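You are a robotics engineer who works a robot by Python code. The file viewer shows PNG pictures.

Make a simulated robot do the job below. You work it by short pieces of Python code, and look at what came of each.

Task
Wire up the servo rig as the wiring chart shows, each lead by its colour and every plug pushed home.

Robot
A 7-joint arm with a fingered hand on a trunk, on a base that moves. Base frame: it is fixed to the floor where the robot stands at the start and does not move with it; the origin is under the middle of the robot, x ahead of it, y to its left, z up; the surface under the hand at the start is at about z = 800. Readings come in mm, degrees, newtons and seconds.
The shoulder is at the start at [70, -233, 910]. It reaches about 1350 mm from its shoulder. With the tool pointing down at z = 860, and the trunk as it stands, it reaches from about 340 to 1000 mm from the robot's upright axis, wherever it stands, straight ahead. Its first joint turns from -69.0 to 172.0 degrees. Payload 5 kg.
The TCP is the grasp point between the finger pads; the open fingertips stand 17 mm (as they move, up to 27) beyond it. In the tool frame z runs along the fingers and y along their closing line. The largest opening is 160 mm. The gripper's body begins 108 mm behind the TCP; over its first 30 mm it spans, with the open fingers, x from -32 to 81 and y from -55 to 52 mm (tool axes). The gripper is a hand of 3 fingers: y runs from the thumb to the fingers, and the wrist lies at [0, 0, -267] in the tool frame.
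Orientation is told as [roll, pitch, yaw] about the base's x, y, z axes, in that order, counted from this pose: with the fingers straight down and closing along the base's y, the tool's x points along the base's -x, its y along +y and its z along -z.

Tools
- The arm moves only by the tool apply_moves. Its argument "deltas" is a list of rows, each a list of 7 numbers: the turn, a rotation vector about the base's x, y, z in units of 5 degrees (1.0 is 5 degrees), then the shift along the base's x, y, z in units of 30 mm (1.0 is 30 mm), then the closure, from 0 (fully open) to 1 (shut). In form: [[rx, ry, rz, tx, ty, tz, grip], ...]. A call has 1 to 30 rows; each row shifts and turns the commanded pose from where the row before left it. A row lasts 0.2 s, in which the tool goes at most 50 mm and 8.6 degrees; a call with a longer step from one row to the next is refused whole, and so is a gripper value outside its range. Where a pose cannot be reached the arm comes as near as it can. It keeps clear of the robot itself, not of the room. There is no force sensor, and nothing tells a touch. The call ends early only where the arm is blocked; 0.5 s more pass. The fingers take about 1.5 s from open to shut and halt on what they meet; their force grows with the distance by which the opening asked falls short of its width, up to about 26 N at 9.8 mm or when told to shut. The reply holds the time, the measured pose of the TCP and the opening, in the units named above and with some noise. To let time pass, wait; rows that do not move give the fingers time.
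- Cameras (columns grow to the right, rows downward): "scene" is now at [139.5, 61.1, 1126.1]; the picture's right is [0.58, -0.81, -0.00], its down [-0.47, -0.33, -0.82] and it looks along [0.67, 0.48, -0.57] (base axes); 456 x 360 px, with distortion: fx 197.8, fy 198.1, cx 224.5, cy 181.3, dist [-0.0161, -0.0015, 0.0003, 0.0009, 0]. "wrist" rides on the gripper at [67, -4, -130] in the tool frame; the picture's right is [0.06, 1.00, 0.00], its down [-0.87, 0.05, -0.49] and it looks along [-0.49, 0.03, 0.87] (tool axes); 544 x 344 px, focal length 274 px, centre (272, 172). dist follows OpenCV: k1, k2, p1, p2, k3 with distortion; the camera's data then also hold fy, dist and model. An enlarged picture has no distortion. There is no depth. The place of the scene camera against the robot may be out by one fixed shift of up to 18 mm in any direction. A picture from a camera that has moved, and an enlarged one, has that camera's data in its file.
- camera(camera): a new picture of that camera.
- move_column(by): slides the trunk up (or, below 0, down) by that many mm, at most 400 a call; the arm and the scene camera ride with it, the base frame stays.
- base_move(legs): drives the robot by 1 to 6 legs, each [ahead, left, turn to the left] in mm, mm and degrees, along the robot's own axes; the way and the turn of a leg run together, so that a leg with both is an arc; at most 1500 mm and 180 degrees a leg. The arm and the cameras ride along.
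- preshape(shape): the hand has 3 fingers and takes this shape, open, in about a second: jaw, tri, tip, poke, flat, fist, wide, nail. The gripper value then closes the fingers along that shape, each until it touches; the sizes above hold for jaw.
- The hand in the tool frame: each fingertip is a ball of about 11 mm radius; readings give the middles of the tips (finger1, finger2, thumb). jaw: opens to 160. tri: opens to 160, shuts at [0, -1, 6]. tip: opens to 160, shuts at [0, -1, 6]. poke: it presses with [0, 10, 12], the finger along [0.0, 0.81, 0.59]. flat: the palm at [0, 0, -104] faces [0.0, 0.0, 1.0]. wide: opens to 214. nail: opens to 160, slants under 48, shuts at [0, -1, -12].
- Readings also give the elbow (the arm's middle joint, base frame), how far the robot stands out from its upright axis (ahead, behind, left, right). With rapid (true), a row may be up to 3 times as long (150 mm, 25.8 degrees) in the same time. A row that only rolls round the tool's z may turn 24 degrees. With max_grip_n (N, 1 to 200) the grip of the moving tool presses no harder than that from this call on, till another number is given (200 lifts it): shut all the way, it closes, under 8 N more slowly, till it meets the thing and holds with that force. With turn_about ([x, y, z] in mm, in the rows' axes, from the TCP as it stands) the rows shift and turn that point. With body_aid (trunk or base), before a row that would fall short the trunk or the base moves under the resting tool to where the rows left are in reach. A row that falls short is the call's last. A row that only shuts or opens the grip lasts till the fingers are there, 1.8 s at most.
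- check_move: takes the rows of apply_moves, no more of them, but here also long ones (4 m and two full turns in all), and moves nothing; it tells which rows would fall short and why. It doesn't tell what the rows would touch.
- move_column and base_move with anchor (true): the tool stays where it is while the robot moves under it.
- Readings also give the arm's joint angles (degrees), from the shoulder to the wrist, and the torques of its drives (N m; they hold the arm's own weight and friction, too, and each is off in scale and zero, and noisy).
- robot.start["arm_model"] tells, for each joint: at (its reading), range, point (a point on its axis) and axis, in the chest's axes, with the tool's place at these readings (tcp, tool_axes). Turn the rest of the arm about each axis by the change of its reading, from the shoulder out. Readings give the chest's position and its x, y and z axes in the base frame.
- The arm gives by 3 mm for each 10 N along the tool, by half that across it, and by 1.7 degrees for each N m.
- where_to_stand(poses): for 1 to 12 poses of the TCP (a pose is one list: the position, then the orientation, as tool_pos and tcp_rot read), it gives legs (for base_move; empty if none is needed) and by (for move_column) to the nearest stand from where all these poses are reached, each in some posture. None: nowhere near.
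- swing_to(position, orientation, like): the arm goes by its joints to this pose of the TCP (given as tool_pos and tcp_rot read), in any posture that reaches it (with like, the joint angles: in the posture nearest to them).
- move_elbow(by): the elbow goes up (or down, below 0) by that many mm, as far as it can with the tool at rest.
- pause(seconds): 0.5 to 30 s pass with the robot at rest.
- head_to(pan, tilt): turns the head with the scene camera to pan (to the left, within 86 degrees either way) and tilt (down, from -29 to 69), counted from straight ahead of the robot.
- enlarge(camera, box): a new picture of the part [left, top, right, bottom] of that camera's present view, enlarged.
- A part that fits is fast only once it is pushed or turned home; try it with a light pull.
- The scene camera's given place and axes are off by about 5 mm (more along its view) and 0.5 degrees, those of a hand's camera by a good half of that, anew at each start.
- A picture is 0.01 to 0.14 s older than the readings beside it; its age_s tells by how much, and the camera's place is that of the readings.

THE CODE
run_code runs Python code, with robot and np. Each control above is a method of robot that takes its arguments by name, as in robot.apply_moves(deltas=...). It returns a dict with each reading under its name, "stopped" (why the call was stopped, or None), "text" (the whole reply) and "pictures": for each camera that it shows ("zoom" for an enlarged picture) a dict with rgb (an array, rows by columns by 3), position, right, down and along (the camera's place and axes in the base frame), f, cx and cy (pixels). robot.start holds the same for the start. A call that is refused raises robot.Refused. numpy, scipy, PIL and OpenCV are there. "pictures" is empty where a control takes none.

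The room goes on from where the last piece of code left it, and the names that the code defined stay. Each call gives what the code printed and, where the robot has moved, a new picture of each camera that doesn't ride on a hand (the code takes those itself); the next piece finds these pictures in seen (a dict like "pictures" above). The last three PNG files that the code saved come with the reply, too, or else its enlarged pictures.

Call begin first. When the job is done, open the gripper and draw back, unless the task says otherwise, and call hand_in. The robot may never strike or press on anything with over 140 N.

Request:
begin()

```text
The code runs in /workdir/runs/start0.
time: 0.0
tool_pos: [475.5, 298.1, 1088.8]
tcp_rot: [0.0, 0.1, 0.0]
finger_gap: 160.0
shape: jaw
fingertips: [[14.5, 90.4, 7.6], [-15.4, 90.8, 6.3], [-0.6, -92.1, 4.8]]
joint angles: [150.9, -7.0, -94.9, 83.8, -83.7, 61.3, 91.6]
joint torques: [27.59, 24.7, 7.28, -14.12, 0.14, 0.1, -0.03]
elbow: [343.0, -127.0, 1392.0]
trunk travel left (down, up): [-300.0, 640.0]
robot x, y, heading: [0.6, 1.7, 0.1]
stands out: [528.0, 280.0, 400.0, 311.0]
chest position: [2.4, -0.6, 909.5]
chest axes: [[1.0, 0.0, -0.003], [0.0, 1.0, 0.0004], [0.003, -0.0004, 1.0]]
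head pan, tilt: [35.5, 34.8]
at 0 s; pictures: scene
```

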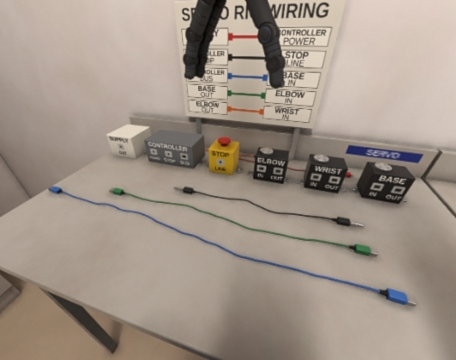

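```python
import numpy as np
from PIL import Image
print(robot.start.keys())
print(robot.start['arm_model'])
for k,v in robot.start['pictures'].items():
    print(k,{a:b for a,b in v.items() if a!='rgb'})
def save(p,name,s=1):
    im=Image.fromarray(p['rgb'])
    if s!=1: im=im.resize((int(im.width*s),int(im.height*s)),Image.LANCZOS)
    im.save(name)
r=robot.camera(camera='wrist'); save(r['pictures']['wrist'],'w.png',2)
print({a:b for a,b in r['pictures']['wrist'].items() if a!='rgb'})
r=robot.enlarge(camera='scene',box=[160,0,360,140]); save(r['pictures']['zoom'],'z1.png')
print({a:b for a,b in r['pictures']['zoom'].items() if a!='rgb'},r['pictures']['zoom']['rgb'].shape)
r=robot.enlarge(camera='scene',box=[90,100,290,240]); save(r['pictures']['zoom'],'z2.png')
```

```text
dict_keys(['stopped', 'text', 'time', 'tool_pos', 'tcp_rot', 'finger_gap', 'shape', 'fingertips', 'joint angles', 'joint torques', 'elbow', 'trunk travel left (down, up)', 'robot x, y, heading', 'stands out', 'chest position', 'chest axes', 'head pan, tilt', 'pictures', 'arm_model'])
{'at': [150.87, -7.02, -94.92, 83.75, -83.68, 61.29, 91.65], 'range': [[-66.0, 170.0], [-23.0, 147.0], [-147.0, 147.0], [2.0, 144.0], [-84.0, 84.0], [-115.0, 115.0], [-172.0, 172.0]], 'point': [[67.3, -144.9, 0.8], [67.3, -232.9, 0.8], [148.3, -212.2, 147.1], [337.8, -126.8, 482.9], [384.6, 296.3, 493.6], [467.5, 298.7, 448.7], [467.7, 298.7, 393.7]], 'axis': [[0.0, -1.0, 0.0004], [0.875, -0.0002, -0.4841], [0.4805, 0.1225, 0.8684], [-0.8768, 0.0852, 0.4732], [0.4759, 0.0142, 0.8794], [-0.0288, 0.9996, -0.0006], [0.0049, -0.0005, -1.0]], 'slides': [False, False, False, False, False, False, False], 'tcp': [468.8, 298.6, 182.0], 'tool_axes': [[-1.0, 0.0, -0.0049], [0.0, 1.0, -0.0005], [0.0049, -0.0005, -1.0]]}
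scene {'position': array([ 139.5,   61.1, 1126.1]), 'right': array([ 0.5812, -0.8138, -0.002 ]), 'down': array([-0.4664, -0.331 , -0.8203]), 'along': array([ 0.6669,  0.4777, -0.5719]), 'f': 197.8, 'cx': 224.5, 'cy': 181.3, 'fy': 198.1, 'dist': array([-0.0161, -0.0015,  0.0003,  0.0009,  0.    ]), 'model': 'radial', 'age_s': 0.052}
wrist {'position': array([ 408.3,  293.2, 1216.4]), 'right': array([-6.160e-02,  9.981e-01, -3.000e-04]), 'down': array([0.8699, 0.0538, 0.4904]), 'along': array([ 0.4895,  0.0299, -0.8715]), 'f': 273.6, 'cx': 272.0, 'cy': 172.0, 'age_s': 0.049}
{'position': array([ 408.3,  293.2, 1216.4]), 'right': array([-6.160e-02,  9.981e-01, -3.000e-04]), 'down': array([0.8699, 0.0538, 0.4904]), 'along': array([ 0.4895,  0.0299, -0.8715]), 'f': 273.6, 'cx': 272.0, 'cy': 172.0, 'age_s': 0.049}
{'position': array([ 139.5,   61.1, 1126.1]), 'right': array([ 0.5812, -0.8138, -0.002 ]), 'down': array([-0.4664, -0.331 , -0.8203]), 'along': array([ 0.6669,  0.4777, -0.5719]), 'f': 441.0, 'cx': 146.7, 'cy': 430.5, 'age_s': 0.052} (360, 456, 3)
at 0 s; pictures: w.png, z1.png, z2.png
```

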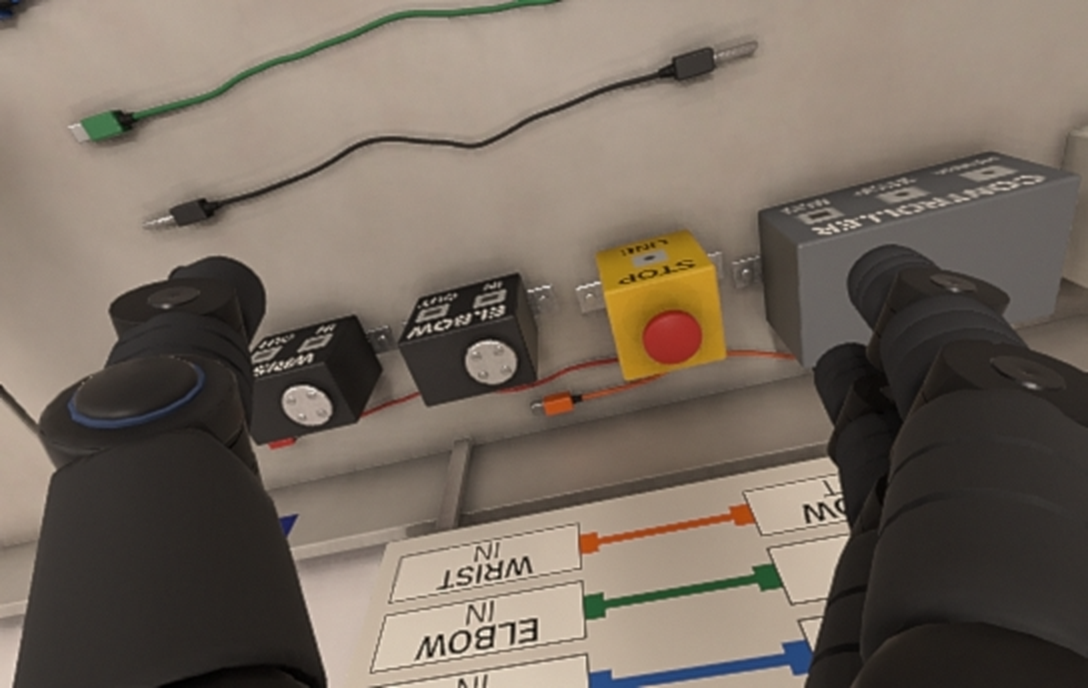

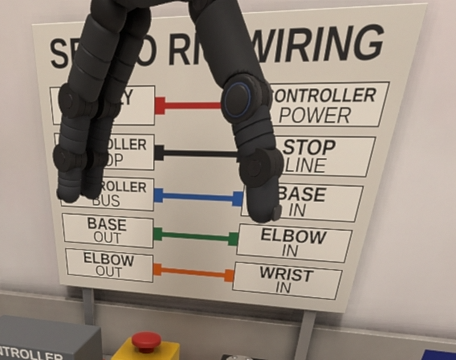

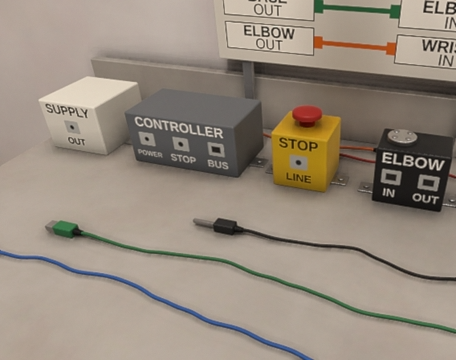

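```python
import time
def zoom(cam,box,name=None):
    r=robot.enlarge(camera=cam,box=[int(b) for b in box]); p=r['pictures']['zoom']
    if name: save(p,name,2)
    return p
zoom('scene',[240,120,430,240],'z1.png')
zoom('scene',[100,115,210,195],'z2.png')
zoom('scene',[300,190,440,320],'z3.png')
```

```text
at 0 s; pictures: z1.png, z2.png, z3.png
```

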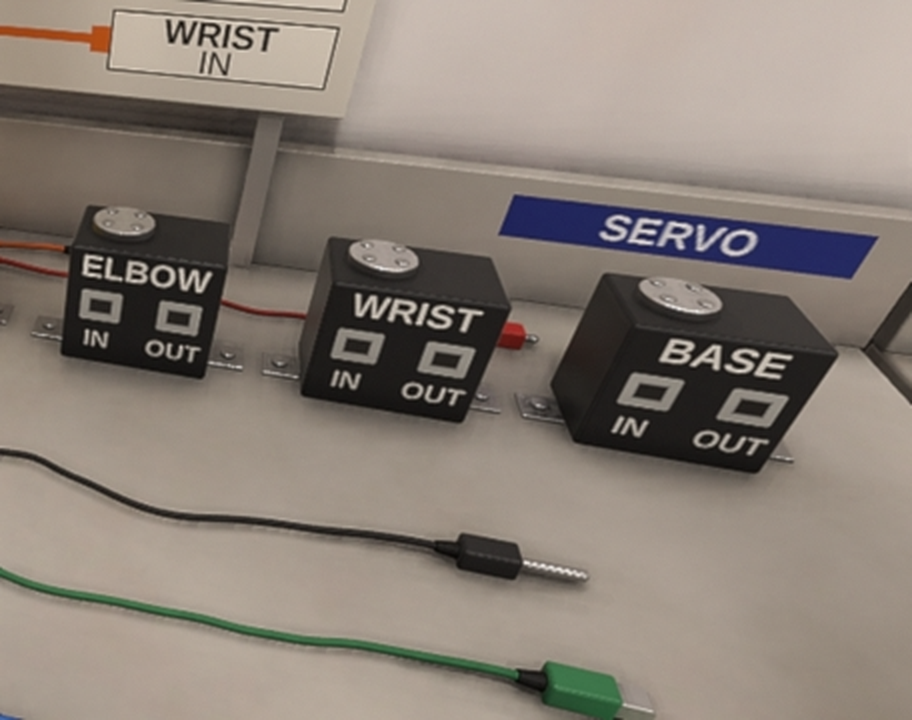

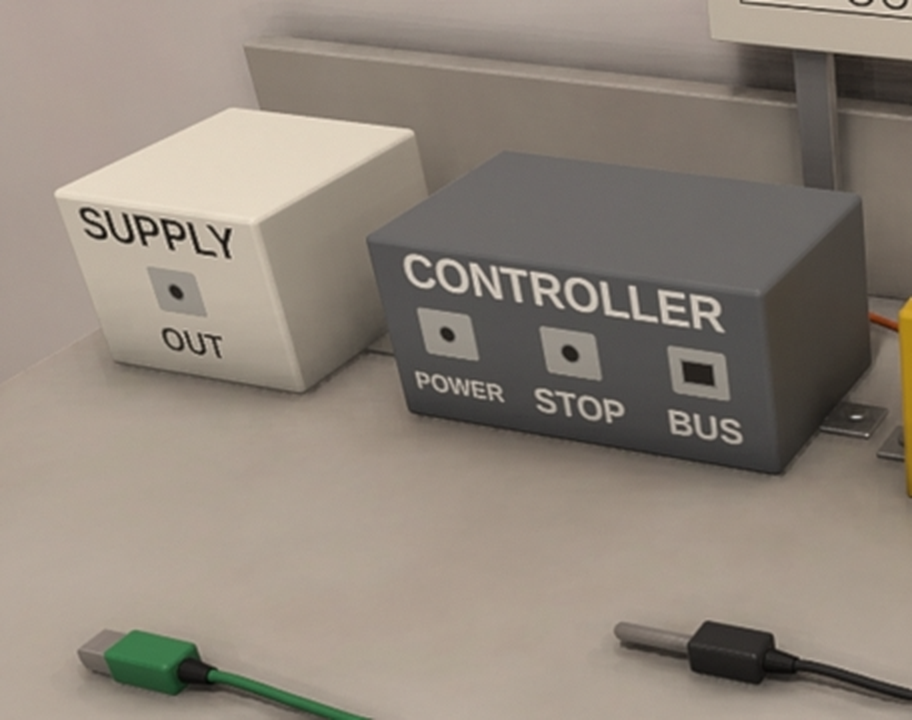

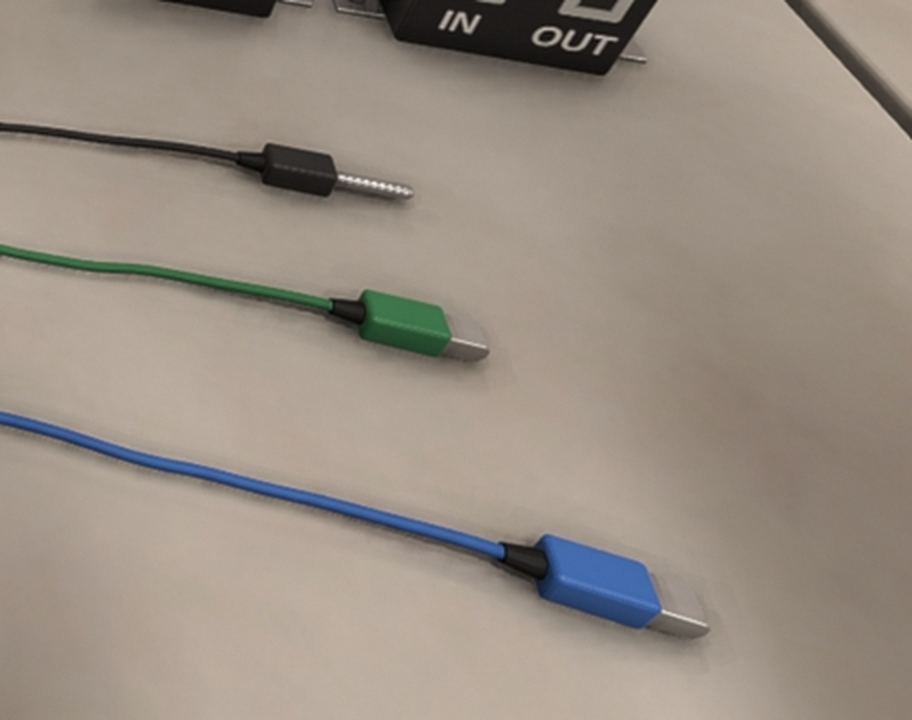

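```python
import cv2
from scipy.spatial.transform import Rotation as Rot
np.set_printoptions(precision=2,suppress=True,linewidth=160)
R0=np.diag([-1.,1,-1])
def rpy2R(rpy): return Rot.from_euler('xyz',rpy,degrees=True).as_matrix()@R0
def R2rpy(R): return Rot.from_matrix(R@R0).as_euler('xyz',degrees=True)
def ray(p,u,v):
    x=(u-p['cx'])/p['f']; y=(v-p['cy'])/p.get('fy',p['f'])
    if 'dist' in p:
        K=np.array([[p['f'],0,p['cx']],[0,p['fy'],p['cy']],[0,0,1]])
        x,y=cv2.undistortPoints(np.array([[[u,v]]],float),K,np.array(p['dist']))[0,0]
    d=x*np.array(p['right'])+y*np.array(p['down'])+np.array(p['along'])
    return np.array(p['position'],float),d/np.linalg.norm(d)
def onz(p,u,v,z):
    o,d=ray(p,u,v); return o+d*(z-o[2])/d[2]
def proj(p,X):
    X=np.array(X,float)-p['position']
    c=np.array([X@p['right'],X@p['down'],X@p['along']])
    x,y=c[0]/c[2],c[1]/c[2]
    if 'dist' in p:
        k1,k2,p1,p2,k3=p['dist']; r2=x*x+y*y; g=1+k1*r2+k2*r2*r2
        x,y=x*g+2*p1*x*y+p2*(r2+2*x*x),y*g+p1*(r2+2*y*y)+2*p2*x*y
    return np.array([p['cx']+p['f']*x,p['cy']+p.get('fy',p['f'])*y])
def tri(rays):
    A=np.zeros((3,3));b=np.zeros(3)
    for o,d in rays:
        M=np.eye(3)-np.outer(d,d);A+=M;b+=M@o
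    X=np.linalg.solve(A,b)
    return X,[float(np.linalg.norm(np.cross(X-o,d))) for o,d in rays]
S=robot.start['pictures']['scene'];W=robot.start['pictures']['wrist']
for n,uv in dict(blueR=(397,296),blueL=(55,189),greenL=(117,191),greenR=(362,249),blackL=(188,190),blackR=(343,221),supplyBL=(112,156),supplyBR=(135,159),ctlBL=(149,162),ctlBR=(193,168),stopBR=(233,175),baseBL=(360,198),baseBR=(399,205),tabFL=(0,217),tabF=(200,360)).items():
    print(n,onz(S,*uv,803))
for n,uv,uv2 in [('blackL',(188,190),(346,32)),('blackR',(343,221),(96,106)),('greenR',(362,249),(51,63)),('stopsock',(222,161),(325,129))]:
    print(n,tri([ray(S,*uv),ray(W,*uv2)]))
print(onz(W,279,202,805),onz(W,141,221,805))
```

```text
blueR [416.91 -73.21 803.  ]
blueL [216.08 690.32 803.  ]
greenL [311.88 540.39 803.  ]
greenR [484.3  -16.93 803.  ]
blackL [426.15 387.34 803.  ]
blackR [543.37  26.57 803.  ]
supplyBL [413.09 746.35 803.  ]
supplyBR [447.2  659.22 803.  ]
ctlBL [461.9 602.  803. ]
ctlBR [518.37 455.03 803.  ]
stopBR [557.78 329.37 803.  ]
baseBL [656.23   5.15 803.  ]
baseBR [681.76 -77.5  803.  ]
tabFL [ 95.44 673.64 803.  ]
tabF [180.21 128.96 803.  ]
blackL (array([421.56, 389.19, 805.43]), [4.774308706966021, 4.774308706966044])
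blackR (array([543.8 ,  28.08, 800.6 ]), [2.2903920361473524, 2.2903920361471566])
greenR (array([483.2 , -16.32, 803.46]), [0.5897795789218492, 0.5897795789217233])
stopsock (array([548.12, 372.21, 840.74]), [7.739543054428246, 7.739543054428195])
[701.76 324.06 805.  ] [762.6   63.04 805.  ]
at 0 s; pictures: none, as the robot has not moved
```

```python
r=robot.head_to(pan=20,tilt=65); print(r['text']); 
p=robot.camera(camera='scene')['pictures']['scene']; save(p,'a.png',2); P1=p
r=robot.head_to(pan=80,tilt=55)
p=robot.camera(camera='scene')['pictures']['scene']; save(p,'b.png',2); P2=p
r=robot.head_to(pan=-40,tilt=50)
p=robot.camera(camera='scene')['pictures']['scene']; save(p,'c.png',2); P3=p
```

```text
time: 1.4
tool_pos: [475.3, 297.9, 1089.0]
tcp_rot: [0.0, 0.1, 0.0]
finger_gap: 160.0
shape: jaw
fingertips: [[14.5, 90.4, 7.6], [-15.4, 90.8, 6.3], [-0.6, -92.1, 4.8]]
joint angles: [150.9, -7.0, -94.9, 83.8, -83.7, 61.3, 91.7]
joint torques: [28.11, 24.43, 7.64, -14.45, 0.16, 0.06, -0.04]
elbow: [342.2, -128.2, 1391.3]
trunk travel left (down, up): [-300.0, 640.0]
robot x, y, heading: [0.6, 1.7, 0.1]
stands out: [528.0, 280.0, 400.0, 311.0]
chest position: [2.4, -0.7, 909.5]
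chest axes: [[1.0, 0.0, -0.003], [0.0, 1.0, 0.0004], [0.003, -0.0004, 1.0]]
head pan, tilt: [19.9, 65.0]
at 5 s; pictures: scene, a.png, b.png, c.png
```

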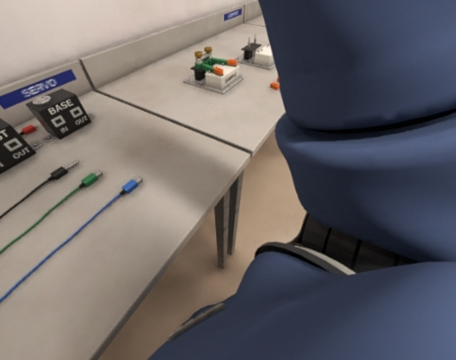

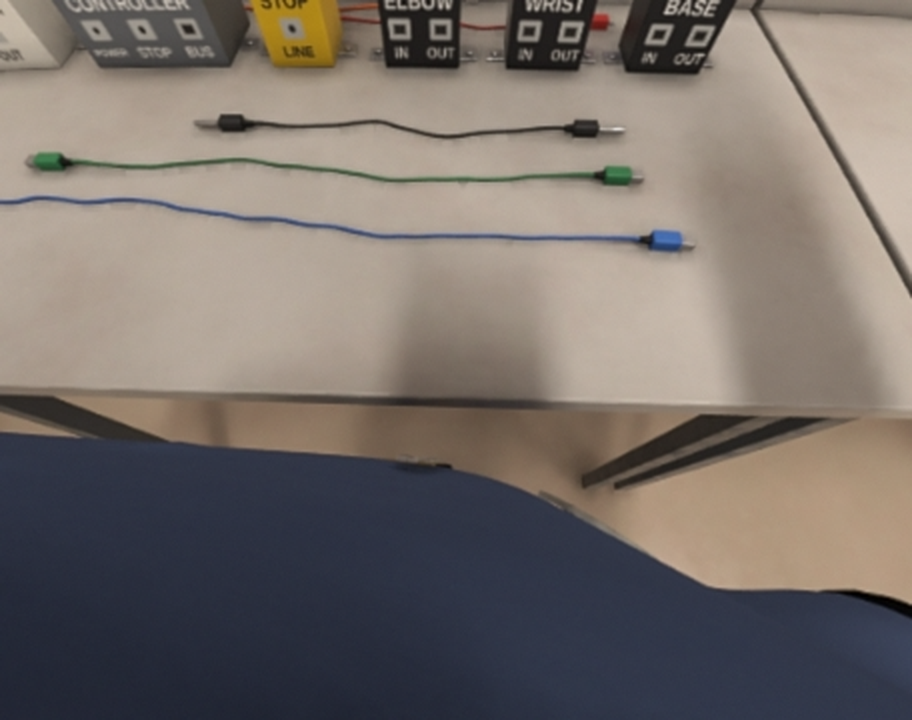

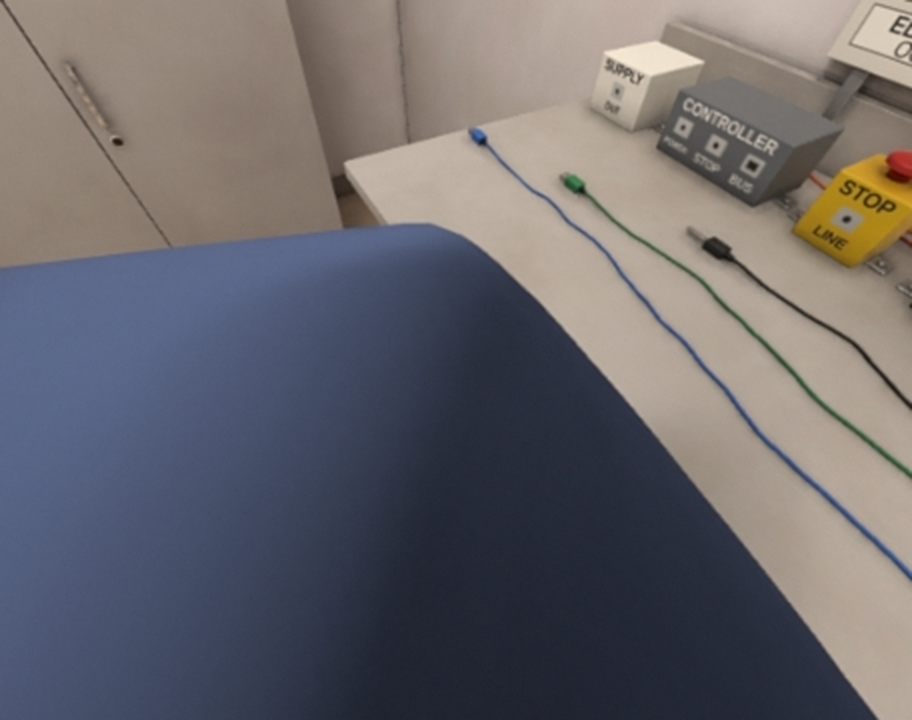

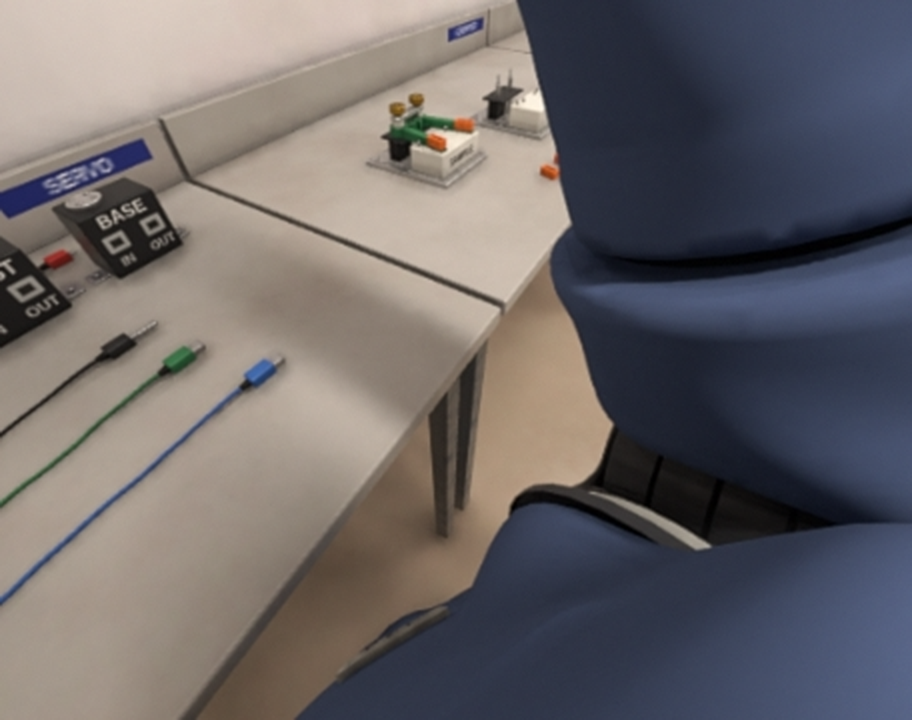

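```python
for p,uv in [(P1,(20,193)),(P1,(440,205)),(P2,(172,81)),(P3,(250,154)),(P3,(95,90))]:
    print(onz(p,*uv,800))
robot.head_to(pan=30,tilt=38)
for sh in ['tri','tip','nail']:
    r=robot.preshape(shape=sh); print(sh,r['fingertips'],r['finger_gap'])
    for g in [0.7,0.8,0.9,1.0]:
        r=robot.apply_moves(deltas=[[0,0,0,0,0,0,g]]); print('  ',g,r['fingertips'],r['finger_gap'])
        if g==0.9:
            p=robot.camera(camera='wrist')['pictures']['wrist']
            q=zoom('scene',[150,0,300,100])
            im=np.zeros((360,544+456,3),np.uint8); im[:344,:544]=p['rgb']; im[:,544:]=q['rgb']
            Image.fromarray(im).save(sh+'.png')
    r=robot.apply_moves(deltas=[[0,0,0,0,0,0,0]])
```

```text
[113.6 358.5 800. ]
[ 312.79 -248.73  800.  ]
[ 18.21 647.39 800.  ]
[ 339.76 -315.31  800.  ]
[ 887.53 -144.55  800.  ]
tri [[14.5, 90.4, 7.6], [-15.4, 90.8, 6.3], [-0.6, -92.1, 4.8]] 160.0
   0.7 [[15.3, 34.1, 6.2], [-15.6, 34.3, 6.6], [0.0, -36.0, 5.0]] 47.6
   0.8 [[15.4, 26.4, 6.3], [-15.5, 26.4, 5.9], [-0.6, -26.4, 5.4]] 30.8
   0.9 [[15.6, 17.6, 5.4], [-15.2, 17.5, 6.7], [0.5, -21.4, 5.3]] 16.3
   1.0 [[14.6, 5.5, 4.2], [-14.6, 6.5, 6.0], [0.0, -4.5, 2.3]] 0.0
tip [[14.7, 89.8, 5.4], [-15.4, 89.5, 5.4], [1.1, -92.3, 5.0]] 159.3
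   0.7 [[15.0, 31.8, 6.2], [-14.9, 32.9, 6.4], [-0.3, -35.0, 5.5]] 45.5
   0.8 [[14.8, 26.1, 6.0], [-16.1, 26.4, 6.1], [0.3, -26.8, 3.5]] 32.7
   0.9 [[15.1, 19.3, 6.2], [-14.1, 19.9, 6.4], [-0.4, -20.8, 4.9]] 17.9
   1.0 [[15.4, 7.1, 5.5], [-14.8, 6.2, 5.4], [0.0, -4.5, 3.6]] 0.0
nail [[14.8, 90.8, 7.8], [-15.1, 89.8, 6.9], [-0.6, -92.0, 4.1]] 160.1
   0.7 [[15.7, 33.7, -11.2], [-15.0, 33.7, -12.1], [0.2, -35.5, -11.7]] 48.3
   0.8 [[14.9, 27.0, -11.5], [-15.0, 25.7, -12.2], [-0.4, -28.3, -12.8]] 31.2
   0.9 [[14.8, 15.8, -12.8], [-14.9, 17.7, -12.3], [0.1, -18.5, -14.1]] 15.4
   1.0 [[15.0, 3.9, -13.0], [-14.6, 3.8, -13.4], [-0.2, -7.4, -14.5]] 0.2
at 34 s; pictures: scene, tri.png, tip.png, nail.png
```

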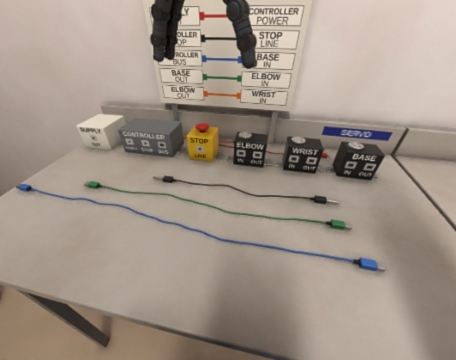

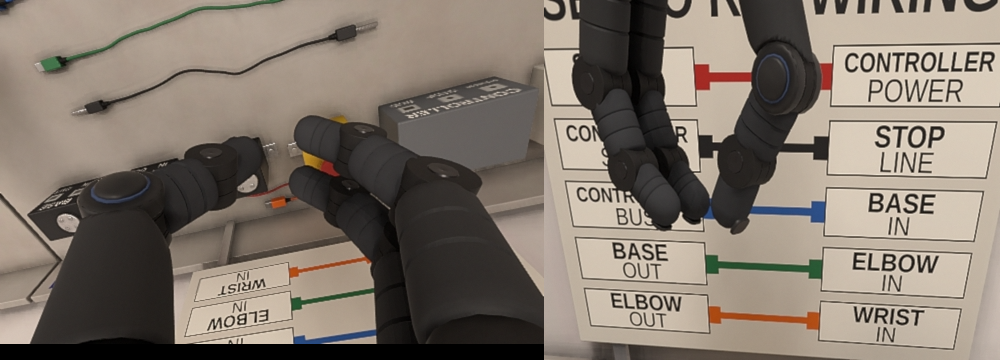

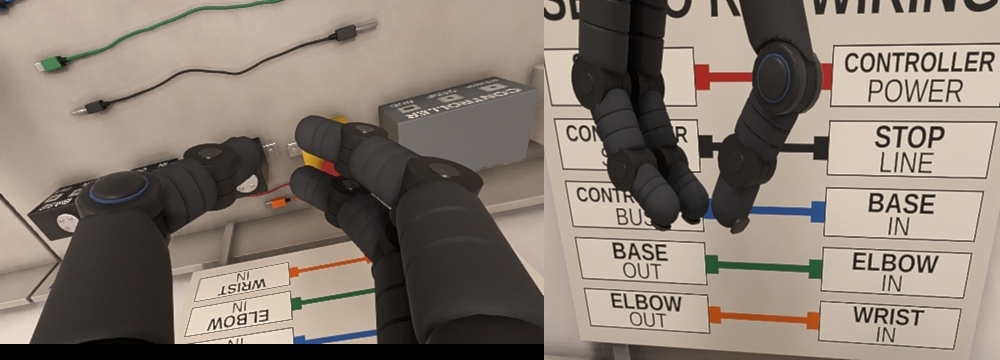

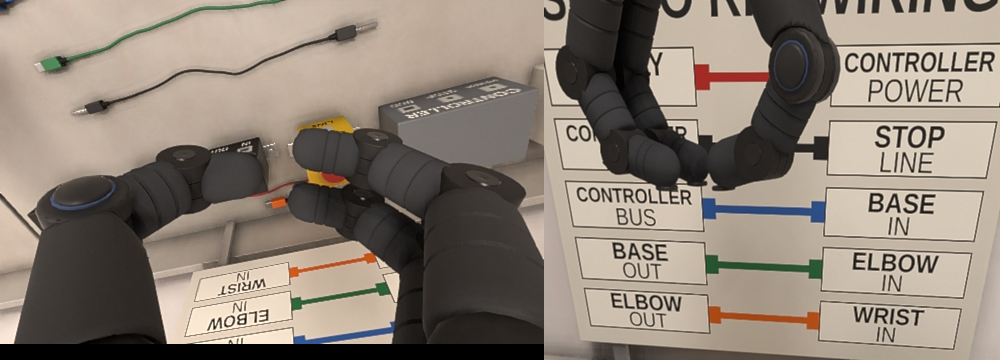

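```python
TH=np.radians(18.0)
U=np.array([np.cos(TH),np.sin(TH),0]);V=np.array([-np.sin(TH),np.cos(TH),0]);Z=np.array([0,0,1.])
def B(u,v,z): return u*U+v*V+z*Z
def T(X): X=np.array(X,float); return np.array([X@U,X@V,X[2]])
def Rt(yaw=0,pitch=0,roll=0): return rpy2R([roll,pitch,yaw+np.degrees(TH)])
ST={'g':0.0,'last':None}
def upd(r):
    ST['last']=r; return r
def pose(r=None):
    r=r or ST['last']; return np.array(r['tool_pos'],float),rpy2R(r['tcp_rot'])
def show(r=None):
    r=r or ST['last'];p,R=pose(r)
    print('t',r['time'],'uvz',T(p),'rpy',np.array(r['tcp_rot'])-[0,0,np.degrees(TH)],'gap',r['finger_gap'],'j',np.round(r['joint angles']),'stop',r.get('stopped'))
def rows_to(p0,R0_,p1,R1,g,step=25,astep=6):
    dp=p1-p0; rv=Rot.from_matrix(R1@R0_.T).as_rotvec(degrees=True)
    n=max(1,int(np.ceil(np.linalg.norm(dp)/step)),int(np.ceil(np.linalg.norm(rv)/astep)))
    return [[*map(float,rv/n/5),*map(float,dp/n/30),float(g)] for _ in range(n)]
def sync():
    r=upd(robot.pause(seconds=0.5)); ST['p'],ST['R']=pose(r); return r
def go(p=None,R=None,g=None,step=25,astep=6,quiet=False,**kw):
    p=ST['p'] if p is None else np.array(p,float); R=ST['R'] if R is None else R
    if g is not None: ST['g']=g
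    rows=rows_to(ST['p'],ST['R'],p,R,ST['g'],step,astep)
    for i in range(0,len(rows),30):
        r=upd(robot.apply_moves(deltas=rows[i:i+30],**kw))
        if r['stopped']:
            print('STOPPED',r['text']); ST['p'],ST['R']=pose(r); raise RuntimeError('stopped')
    ST['p'],ST['R']=p,R
    pm,Rm=pose(r); e=pm-p; ea=Rot.from_matrix(Rm@R.T).as_rotvec(degrees=True)
    if not quiet: show(r); print('   err',T(e),T(ea))
    return r
def chk(p,R):
    rows=rows_to(ST['p'],ST['R'],np.array(p,float),R,ST['g'],200,30)
    return robot.check_move(deltas=rows)['text']
def cam(c='wrist',name=None,s=2):
    r=robot.camera(camera=c);p=r['pictures'][c]; p['r']={k:v for k,v in r.items() if k!='pictures'}
    if name: save(p,name,s)
    return p
upd(robot.preshape(shape='jaw')); sync(); show()
for X in [(416.9,-73.2,803),(216,690,803),(312,540,803),(484,-17,803),(426,387,803),(543,27,803),(413,746,803),(462,602,803),(518,455,803),(656,5,803),(682,-77,803),(702,324,805),(763,63,805),(113,358,800),(18,647,800),(340,-315,800),(887,-144,800)]: print(T(X))
print(chk(B(500,-200,950),Rt()))
print(chk(B(500,-200,850),Rt(-90)))
print(chk(B(500,240,850),Rt(90)))
print(chk(B(600,560,850),Rt(0)))
```

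```text
t 35.2 uvz [ 542.19  137.38 1089.4 ] rpy [  0.    0.1 -18. ] gap 159.5 j [151.  -7. -95.  84. -84.  61.  92.] stop None
[ 373.88 -198.45  803.  ]
[418.65 589.48 803.  ]
[463.6  417.16 803.  ]
[ 455.06 -165.73  803.  ]
[524.74 236.42 803.  ]
[ 524.77 -142.12  803.  ]
[623.31 581.86 803.  ]
[625.42 429.77 803.  ]
[633.25 272.66 803.  ]
[ 625.44 -197.96  803.  ]
[ 624.83 -283.98  803.  ]
[767.76  91.21 805.  ]
[ 745.12 -175.86  805.  ]
[218.1  305.56 800.  ]
[217.05 609.77 800.  ]
[ 226.02 -404.65  800.  ]
[ 799.09 -411.05  800.  ]
every row is in reach
fingertips at the last pose, as now bent (base frame): [[496.0, 46.0, 943.0], [524.0, 55.0, 943.0], [567.0, -123.0, 945.0]]
every row is in reach
fingertips at the last pose, as now bent (base frame): [[620.0, 7.0, 843.0], [629.0, -22.0, 843.0], [451.0, -64.0, 845.0]]
would fall short: row 4 (row 4: the arm would meet the robot's body; short by 24.0 mm and 10.0 degrees; another posture of the arm reaches the last pose; with body_aid the robot looks for a place from which the rows are in reach)
fingertips at the last pose, as now bent (base frame): [[320.0, 340.0, 843.0], [311.0, 369.0, 843.0], [490.0, 411.0, 845.0]]
would fall short: row 1, 2, 3 (row 1: the arm would meet the robot's body; short by 72.0 mm and 3.0 degrees; no clear posture reaches the last pose from here; it does with the base 0.0 mm ahead and 300.0 to the left and the trunk moved by 150.0; with body_aid the robot looks for a place from which the rows are in reach)
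fingertips at the last pose, as now bent (base frame): [[356.0, 800.0, 843.0], [385.0, 809.0, 843.0], [427.0, 630.0, 845.0]]
at 35 s; pictures: scene
```

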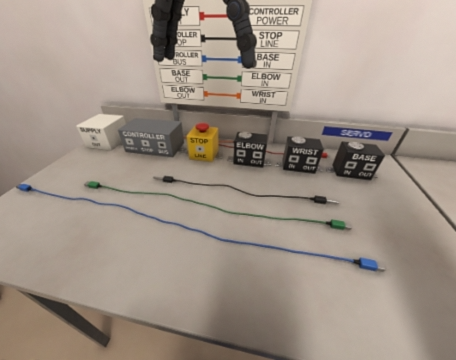

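```python
go(B(500,-170,1000),Rt(),step=35)
go(B(440,-170,900),Rt())
A1=cam('wrist','a.png')
```

```text
t 37.6 uvz [ 503.31 -169.32 1001.3 ] rpy [ 0.2 -0.2  0. ] gap 159.5 j [ 153.   22. -110.  115.  -70.   54.   75.] stop None
   err [3.31 0.68 1.3 ] [ 0.2 -0.2  0. ]
t 39.0 uvz [ 441.47 -171.62  899.3 ] rpy [-0.1 -0.2 -0.1] gap 159.5 j [ 147.   27. -106.  130.  -64.   46.   89.] stop None
   err [ 1.47 -1.62 -0.7 ] [-0.1 -0.2 -0.1]
at 39 s; pictures: scene, a.png
```

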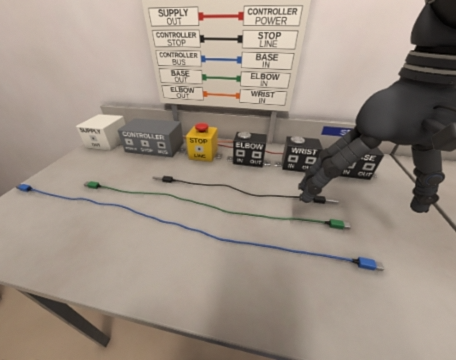

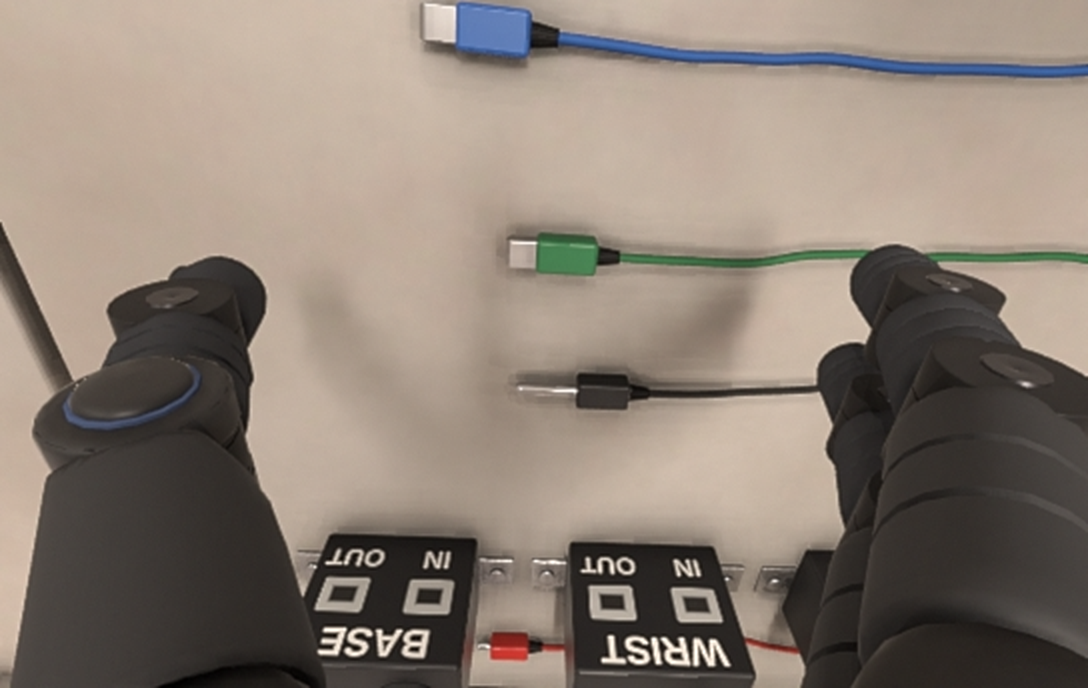

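```python
def mont(ims,name,cols=2):
    ims=[i['rgb'] if isinstance(i,dict) else i for i in ims]
    h=max(i.shape[0] for i in ims);w=max(i.shape[1] for i in ims)
    rows=(len(ims)+cols-1)//cols
    M=np.zeros((rows*h,cols*w,3),np.uint8)
    for k,i in enumerate(ims): M[(k//cols)*h:(k//cols)*h+i.shape[0],(k%cols)*w:(k%cols)*w+i.shape[1]]=i
    Image.fromarray(M).save(name)
def zc(c,u,v,k=6):
    w,h=(544,344) if c=='wrist' else (456,360)
    a,b=w/k/2,h/k/2
    u=min(max(u,a),w-a);v=min(max(v,b),h-b)
    r=robot.enlarge(camera=c,box=[round(u-a),round(v-b),round(u+a),round(v+b)]); p=r['pictures']['zoom']; p['r']={k:v for k,v in r.items() if k!='pictures'}
    return p
zb=zc('wrist',245,20);zg=zc('wrist',282,127);zk=zc('wrist',290,195);zs=zc('wrist',195,298)
mont([zb,zg,zk,zs],'a.png')
zoom('scene',[140,0,300,115],'b.png')
print({a:b for a,b in zg.items() if a not in('rgb',)})
```

```text
{'position': array([ 409.9,  -50.9, 1027.7]), 'right': array([-0.37,  0.93, -0.  ]), 'down': array([0.81, 0.32, 0.49]), 'along': array([ 0.46,  0.18, -0.87]), 'f': 1622.6, 'cx': 212.7, 'cy': 438.9, 'age_s': 0.025, 'r': {'stopped': None, 'text': '5.93 times; it has an f, cx and cy of its own', '5.93 times; it has an f, cx and cy of its own': ''}}
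at 39 s; pictures: a.png, b.png
```

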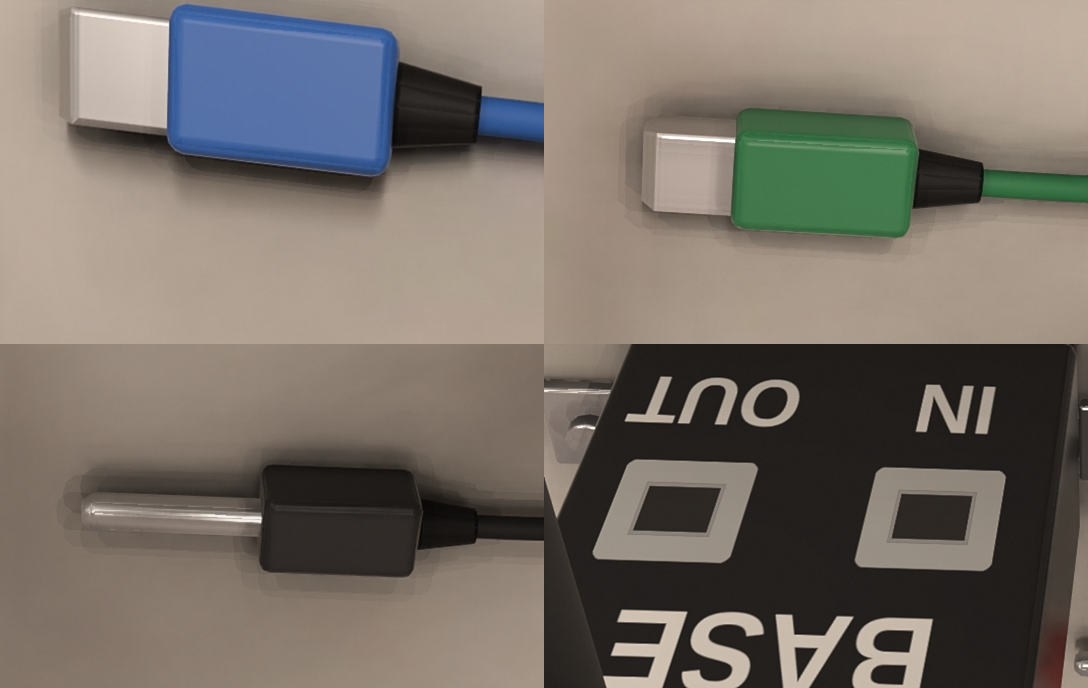

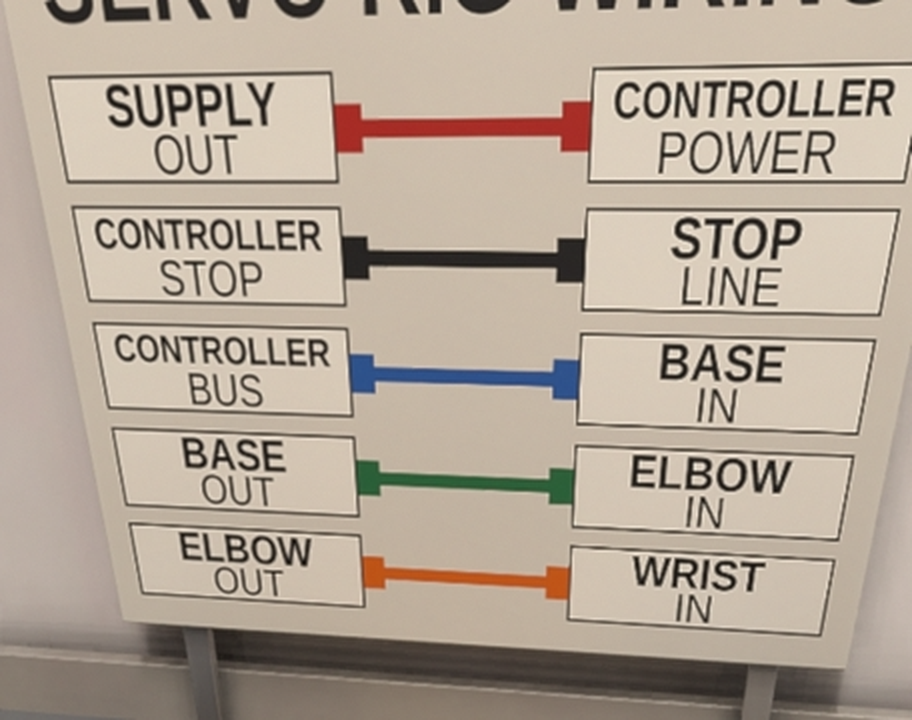

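```python
t0=time.time()
ps=[cam('wrist') for i in range(8)]
print(time.time()-t0)
np.set_printoptions(precision=3)
print(np.array([p['position'] for p in ps])); print(np.array([p['along'] for p in ps]).std(0))
print(ps[0]['r'])
rs=[robot.pause(seconds=0.5) for i in range(6)]
print(np.array([r['tool_pos']+r['tcp_rot'] for r in rs]))
p=cam('wrist'); pp,RR=pose(rs[-1])
print(RR.T@(p['position']-pp),RR.T@p['right'],RR.T@p['down'],RR.T@p['along'])
```

```text
2.889734983444214
[[ 409.9  -50.9 1027.7]
 [ 409.9  -50.9 1027.7]
 [ 409.9  -50.9 1027.7]
 [ 409.9  -50.9 1027.7]
 [ 409.9  -50.9 1027.7]
 [ 409.9  -50.9 1027.7]
 [ 409.9  -50.9 1027.7]
 [ 409.9  -50.9 1027.7]]
[0. 0. 0.]
{'stopped': None, 'text': 'taken', 'taken': ''}
[[471.9 -26.4 899.1   0.   -0.1  17.9]
 [471.9 -26.4 899.1   0.1  -0.1  18. ]
 [471.9 -26.4 899.1   0.1  -0.1  18. ]
 [471.9 -26.4 899.1   0.1  -0.1  18. ]
 [471.9 -26.4 899.1   0.1  -0.1  18. ]
 [471.9 -26.4 899.1   0.1  -0.1  18. ]]
[  67.667   -3.891 -131.325] [0.063 0.998 0.001] [-0.869  0.055 -0.492] [-0.491  0.03   0.871]
at 42 s; pictures: scene
```

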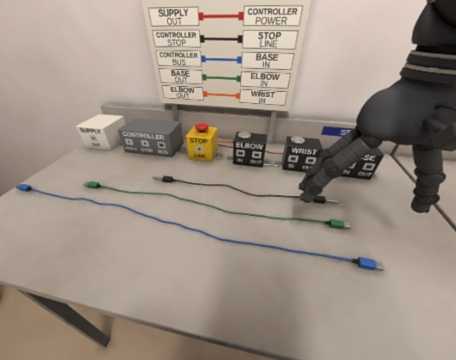

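```python
def onu(p,a,b,u0):
    o,d=ray(p,a,b); return o+d*(u0-o@U)/(d@U)
for n,uv in dict(bout=(171,297),bin=(215,298),wout=(306,302),win=(349,302)).items(): print(n,T(onu(A1,*uv,625)))
for n,uv in dict(bBR=(165,267),bBL=(238,269),wBR=(285,272),wBL=(356,273)).items(): print(n,T(onz(A1,*uv,800)))
def zat(X,k=6,c='wrist',base=None):
    base=base or cam(c); a,b=proj(base,X); return zc(c,a,b,k)
def rectify(p,O,ex,ey,wx,wy,s=10):
    xs=(np.arange(int(wx*s))+0.5)/s-wx/2; ys=(np.arange(int(wy*s))+0.5)/s-wy/2
    X=O[None,None]+xs[None,:,None]*ex+ys[:,None,None]*ey-p['position']
    zc_=X@p['along']
    mx=(p['cx']+p['f']*(X@p['right'])/zc_).astype(np.float32); my=(p['cy']+p['f']*(X@p['down'])/zc_).astype(np.float32)
    return cv2.remap(p['rgb'],mx-0.5,my-0.5,cv2.INTER_LINEAR)
CAL=[]
def calview():
    b=cam('wrist'); d={'pose':pose(),'base':b,'z':{}}
    for n,X in SK0.items():
        a,bb=proj(b,X)
        if 20<a<524 and 15<bb<329: d['z'][n]=zc('wrist',a,bb,5)
    CAL.append(d); return d
SK0={n:onu(A1,*uv,625) for n,uv in dict(bout=(171,297),bin=(215,298),wout=(306,302),win=(349,302)).items()}
calview()
go(B(530,-190,900),Rt()); sync(); d=calview(); save(d['base'],'a.png',2)
mont([rectify(d['z'][n],SK0[n],-V,-Z,40,40) for n in d['z']]+[rectify(CAL[0]['z'][n],SK0[n],-V,-Z,40,40) for n in CAL[0]['z']],'b.png',4)
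```

```text
bout [ 625.    -261.077  850.493]
bin [ 625.    -217.197  849.626]
wout [ 625.    -124.516  849.994]
win [625.    -79.593 848.007]
bBR [ 640.933 -286.115  800.   ]
bBL [ 638.882 -199.287  800.   ]
wBR [ 640.524 -142.655  800.   ]
wBL [636.852 -56.752 800.   ]
t 43.3 uvz [ 530.446 -190.332  899.6  ] rpy [0.1 0.  0.1] gap 159.5 j [ 145.   23. -112.  119.  -66.   44.   78.] stop None
   err [ 0.446 -0.332 -0.4  ] [0.1 0.  0.1]
at 44 s; pictures: scene, a.png, b.png
```

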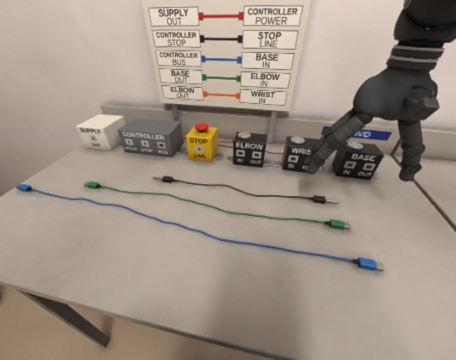

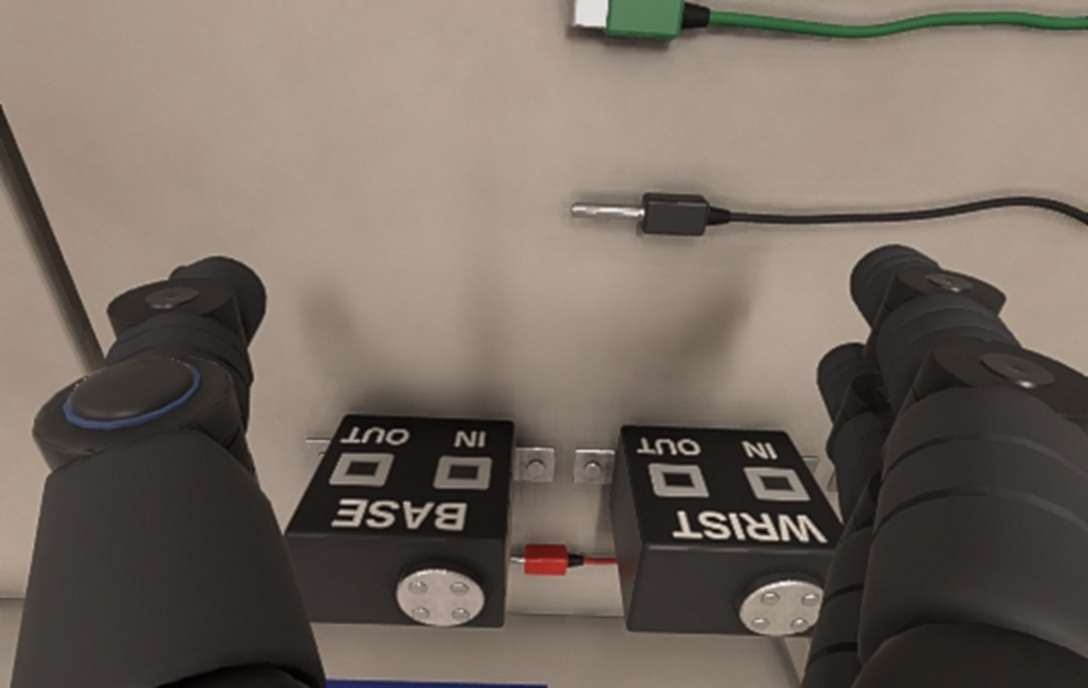

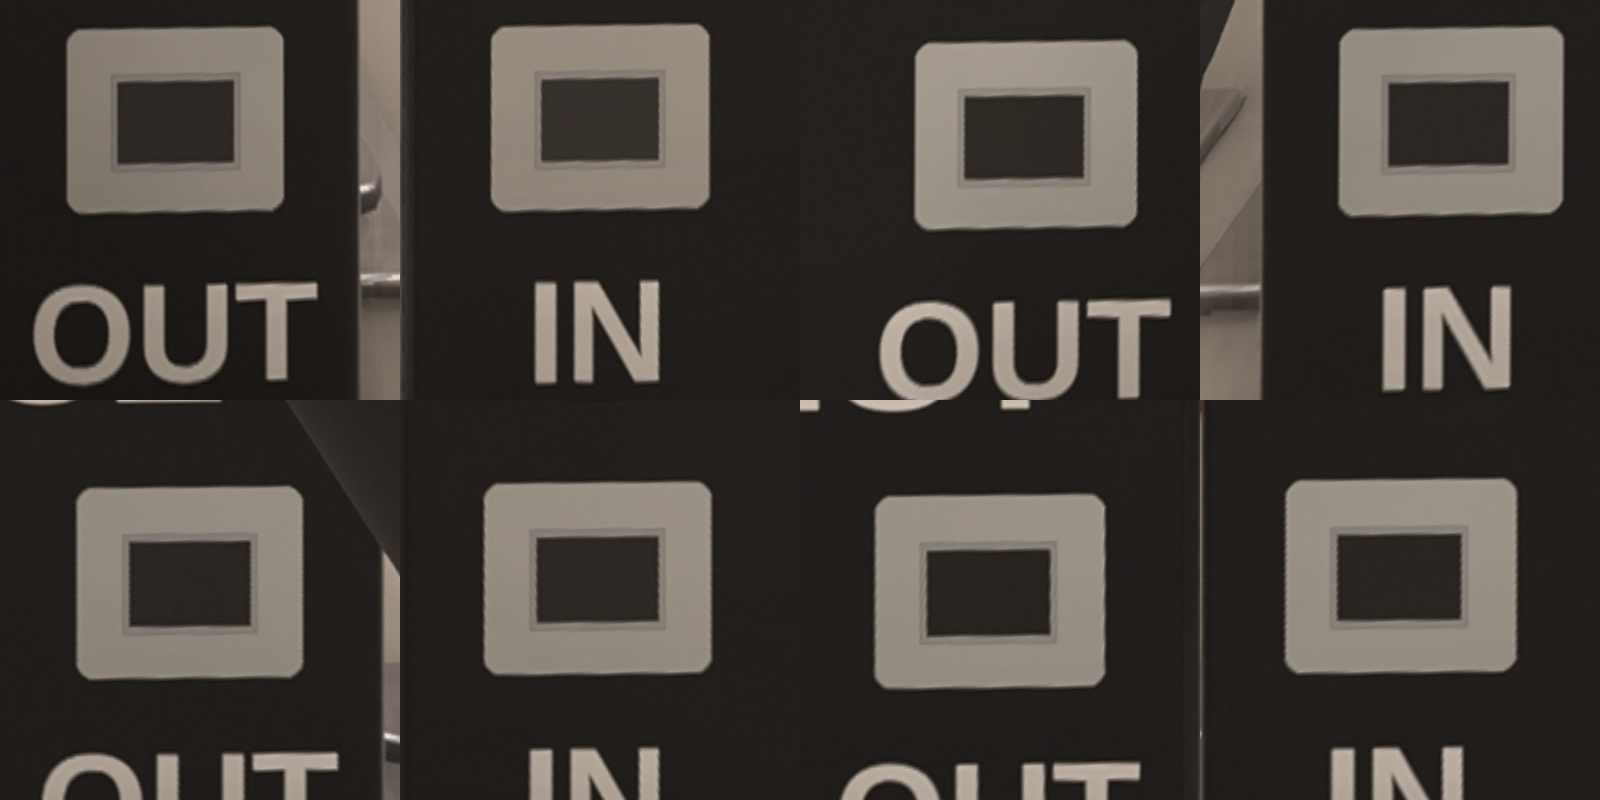

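```python
SK0={n:X+B(12,0,-8) for n,X in SK0.items()}
for (u,v,z,yaw,pitch,roll) in [(520,-170,850,0,-25,0),(500,-120,900,-35,-15,0),(500,-230,900,35,-15,0),(540,-170,980,0,0,0),(520,-150,880,0,-40,0),(510,-170,920,0,-15,20),(510,-170,920,0,-15,-20),(600,-170,960,0,-10,0)]:
    go(B(u,v,z),Rt(yaw,pitch,roll)); sync(); d=calview(); print(list(d['z']))
mont([d['base'] for d in CAL[2:]],'a.png',3)
```

```text
t 45.3 uvz [ 518.744 -169.391  851.6  ] rpy [  0.3 -25.1  -0.3] gap 159.5 j [ 145.   26. -108.  138.  -60.   13.   96.] stop None
   err [-1.256  0.609  1.6  ] [ 0.272 -0.101 -0.173]
['bout', 'bin', 'wout', 'win']
t 47.7 uvz [ 500.155 -120.136  899.   ] rpy [ -0.4 -15.  -34.7] gap 159.5 j [ 149.   15. -105.  127.  -66.   34.  128.] stop None
   err [ 0.155 -0.136 -1.   ] [-0.317  0.221  0.196]
['bout', 'bin', 'wout', 'win']
t 51.0 uvz [ 501.387 -228.312  899.2  ] rpy [  0.4 -15.1  35. ] gap 159.5 j [ 147.   38. -111.  130.  -58.   33.   47.] stop None
   err [ 1.387  1.688 -0.8  ] [0.374 0.14  0.104]
['bout', 'bin', 'wout', 'win']
t 53.3 uvz [ 540.364 -167.899  979.4  ] rpy [ 0.1  0.3 -0.3] gap 159.5 j [ 149.   20. -110.  112.  -71.   52.   73.] stop None
   err [ 0.364  2.101 -0.6  ] [ 0.101  0.3   -0.3  ]
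['bout', 'bin', 'wout', 'win']
t 56.5 uvz [ 523.272 -149.308  879.4  ] rpy [ -0.2 -39.8  -0.1] gap 159.5 j [ 170.   13. -130.  144.  -33.   -0.  105.] stop None
   err [ 3.272  0.692 -0.6  ] [-0.153  0.2   -0.228]
['bout', 'bin', 'wout', 'win']
t 58.7 uvz [ 507.035 -172.421  921.7  ] rpy [ 19.9 -15.3   0. ] gap 159.5 j [ 151.   38. -116.  131.  -42.   32.   87.] stop None
   err [-2.965 -2.421  1.7  ] [-0.097 -0.3   -0.026]
['bout', 'bin', 'wout', 'win']
t 61.5 uvz [ 509.824 -169.016  920.4  ] rpy [-19.8 -14.8   0. ] gap 159.5 j [ 156.   11. -112.  126.  -69.   35.   90.] stop None
   err [-0.176  0.984  0.4  ] [0.193 0.2   0.051]
['bout', 'bin', 'wout', 'win']
t 63.8 uvz [ 600.919 -171.487  959.1  ] rpy [  0.  -10.4  -0.1] gap 159.5 j [ 149.   20. -114.  113.  -62.   40.   77.] stop None
   err [ 0.919 -1.487 -0.9  ] [-0.  -0.4 -0.1]
['bout', 'bin', 'wout', 'win']
at 64 s; pictures: scene, a.png
```

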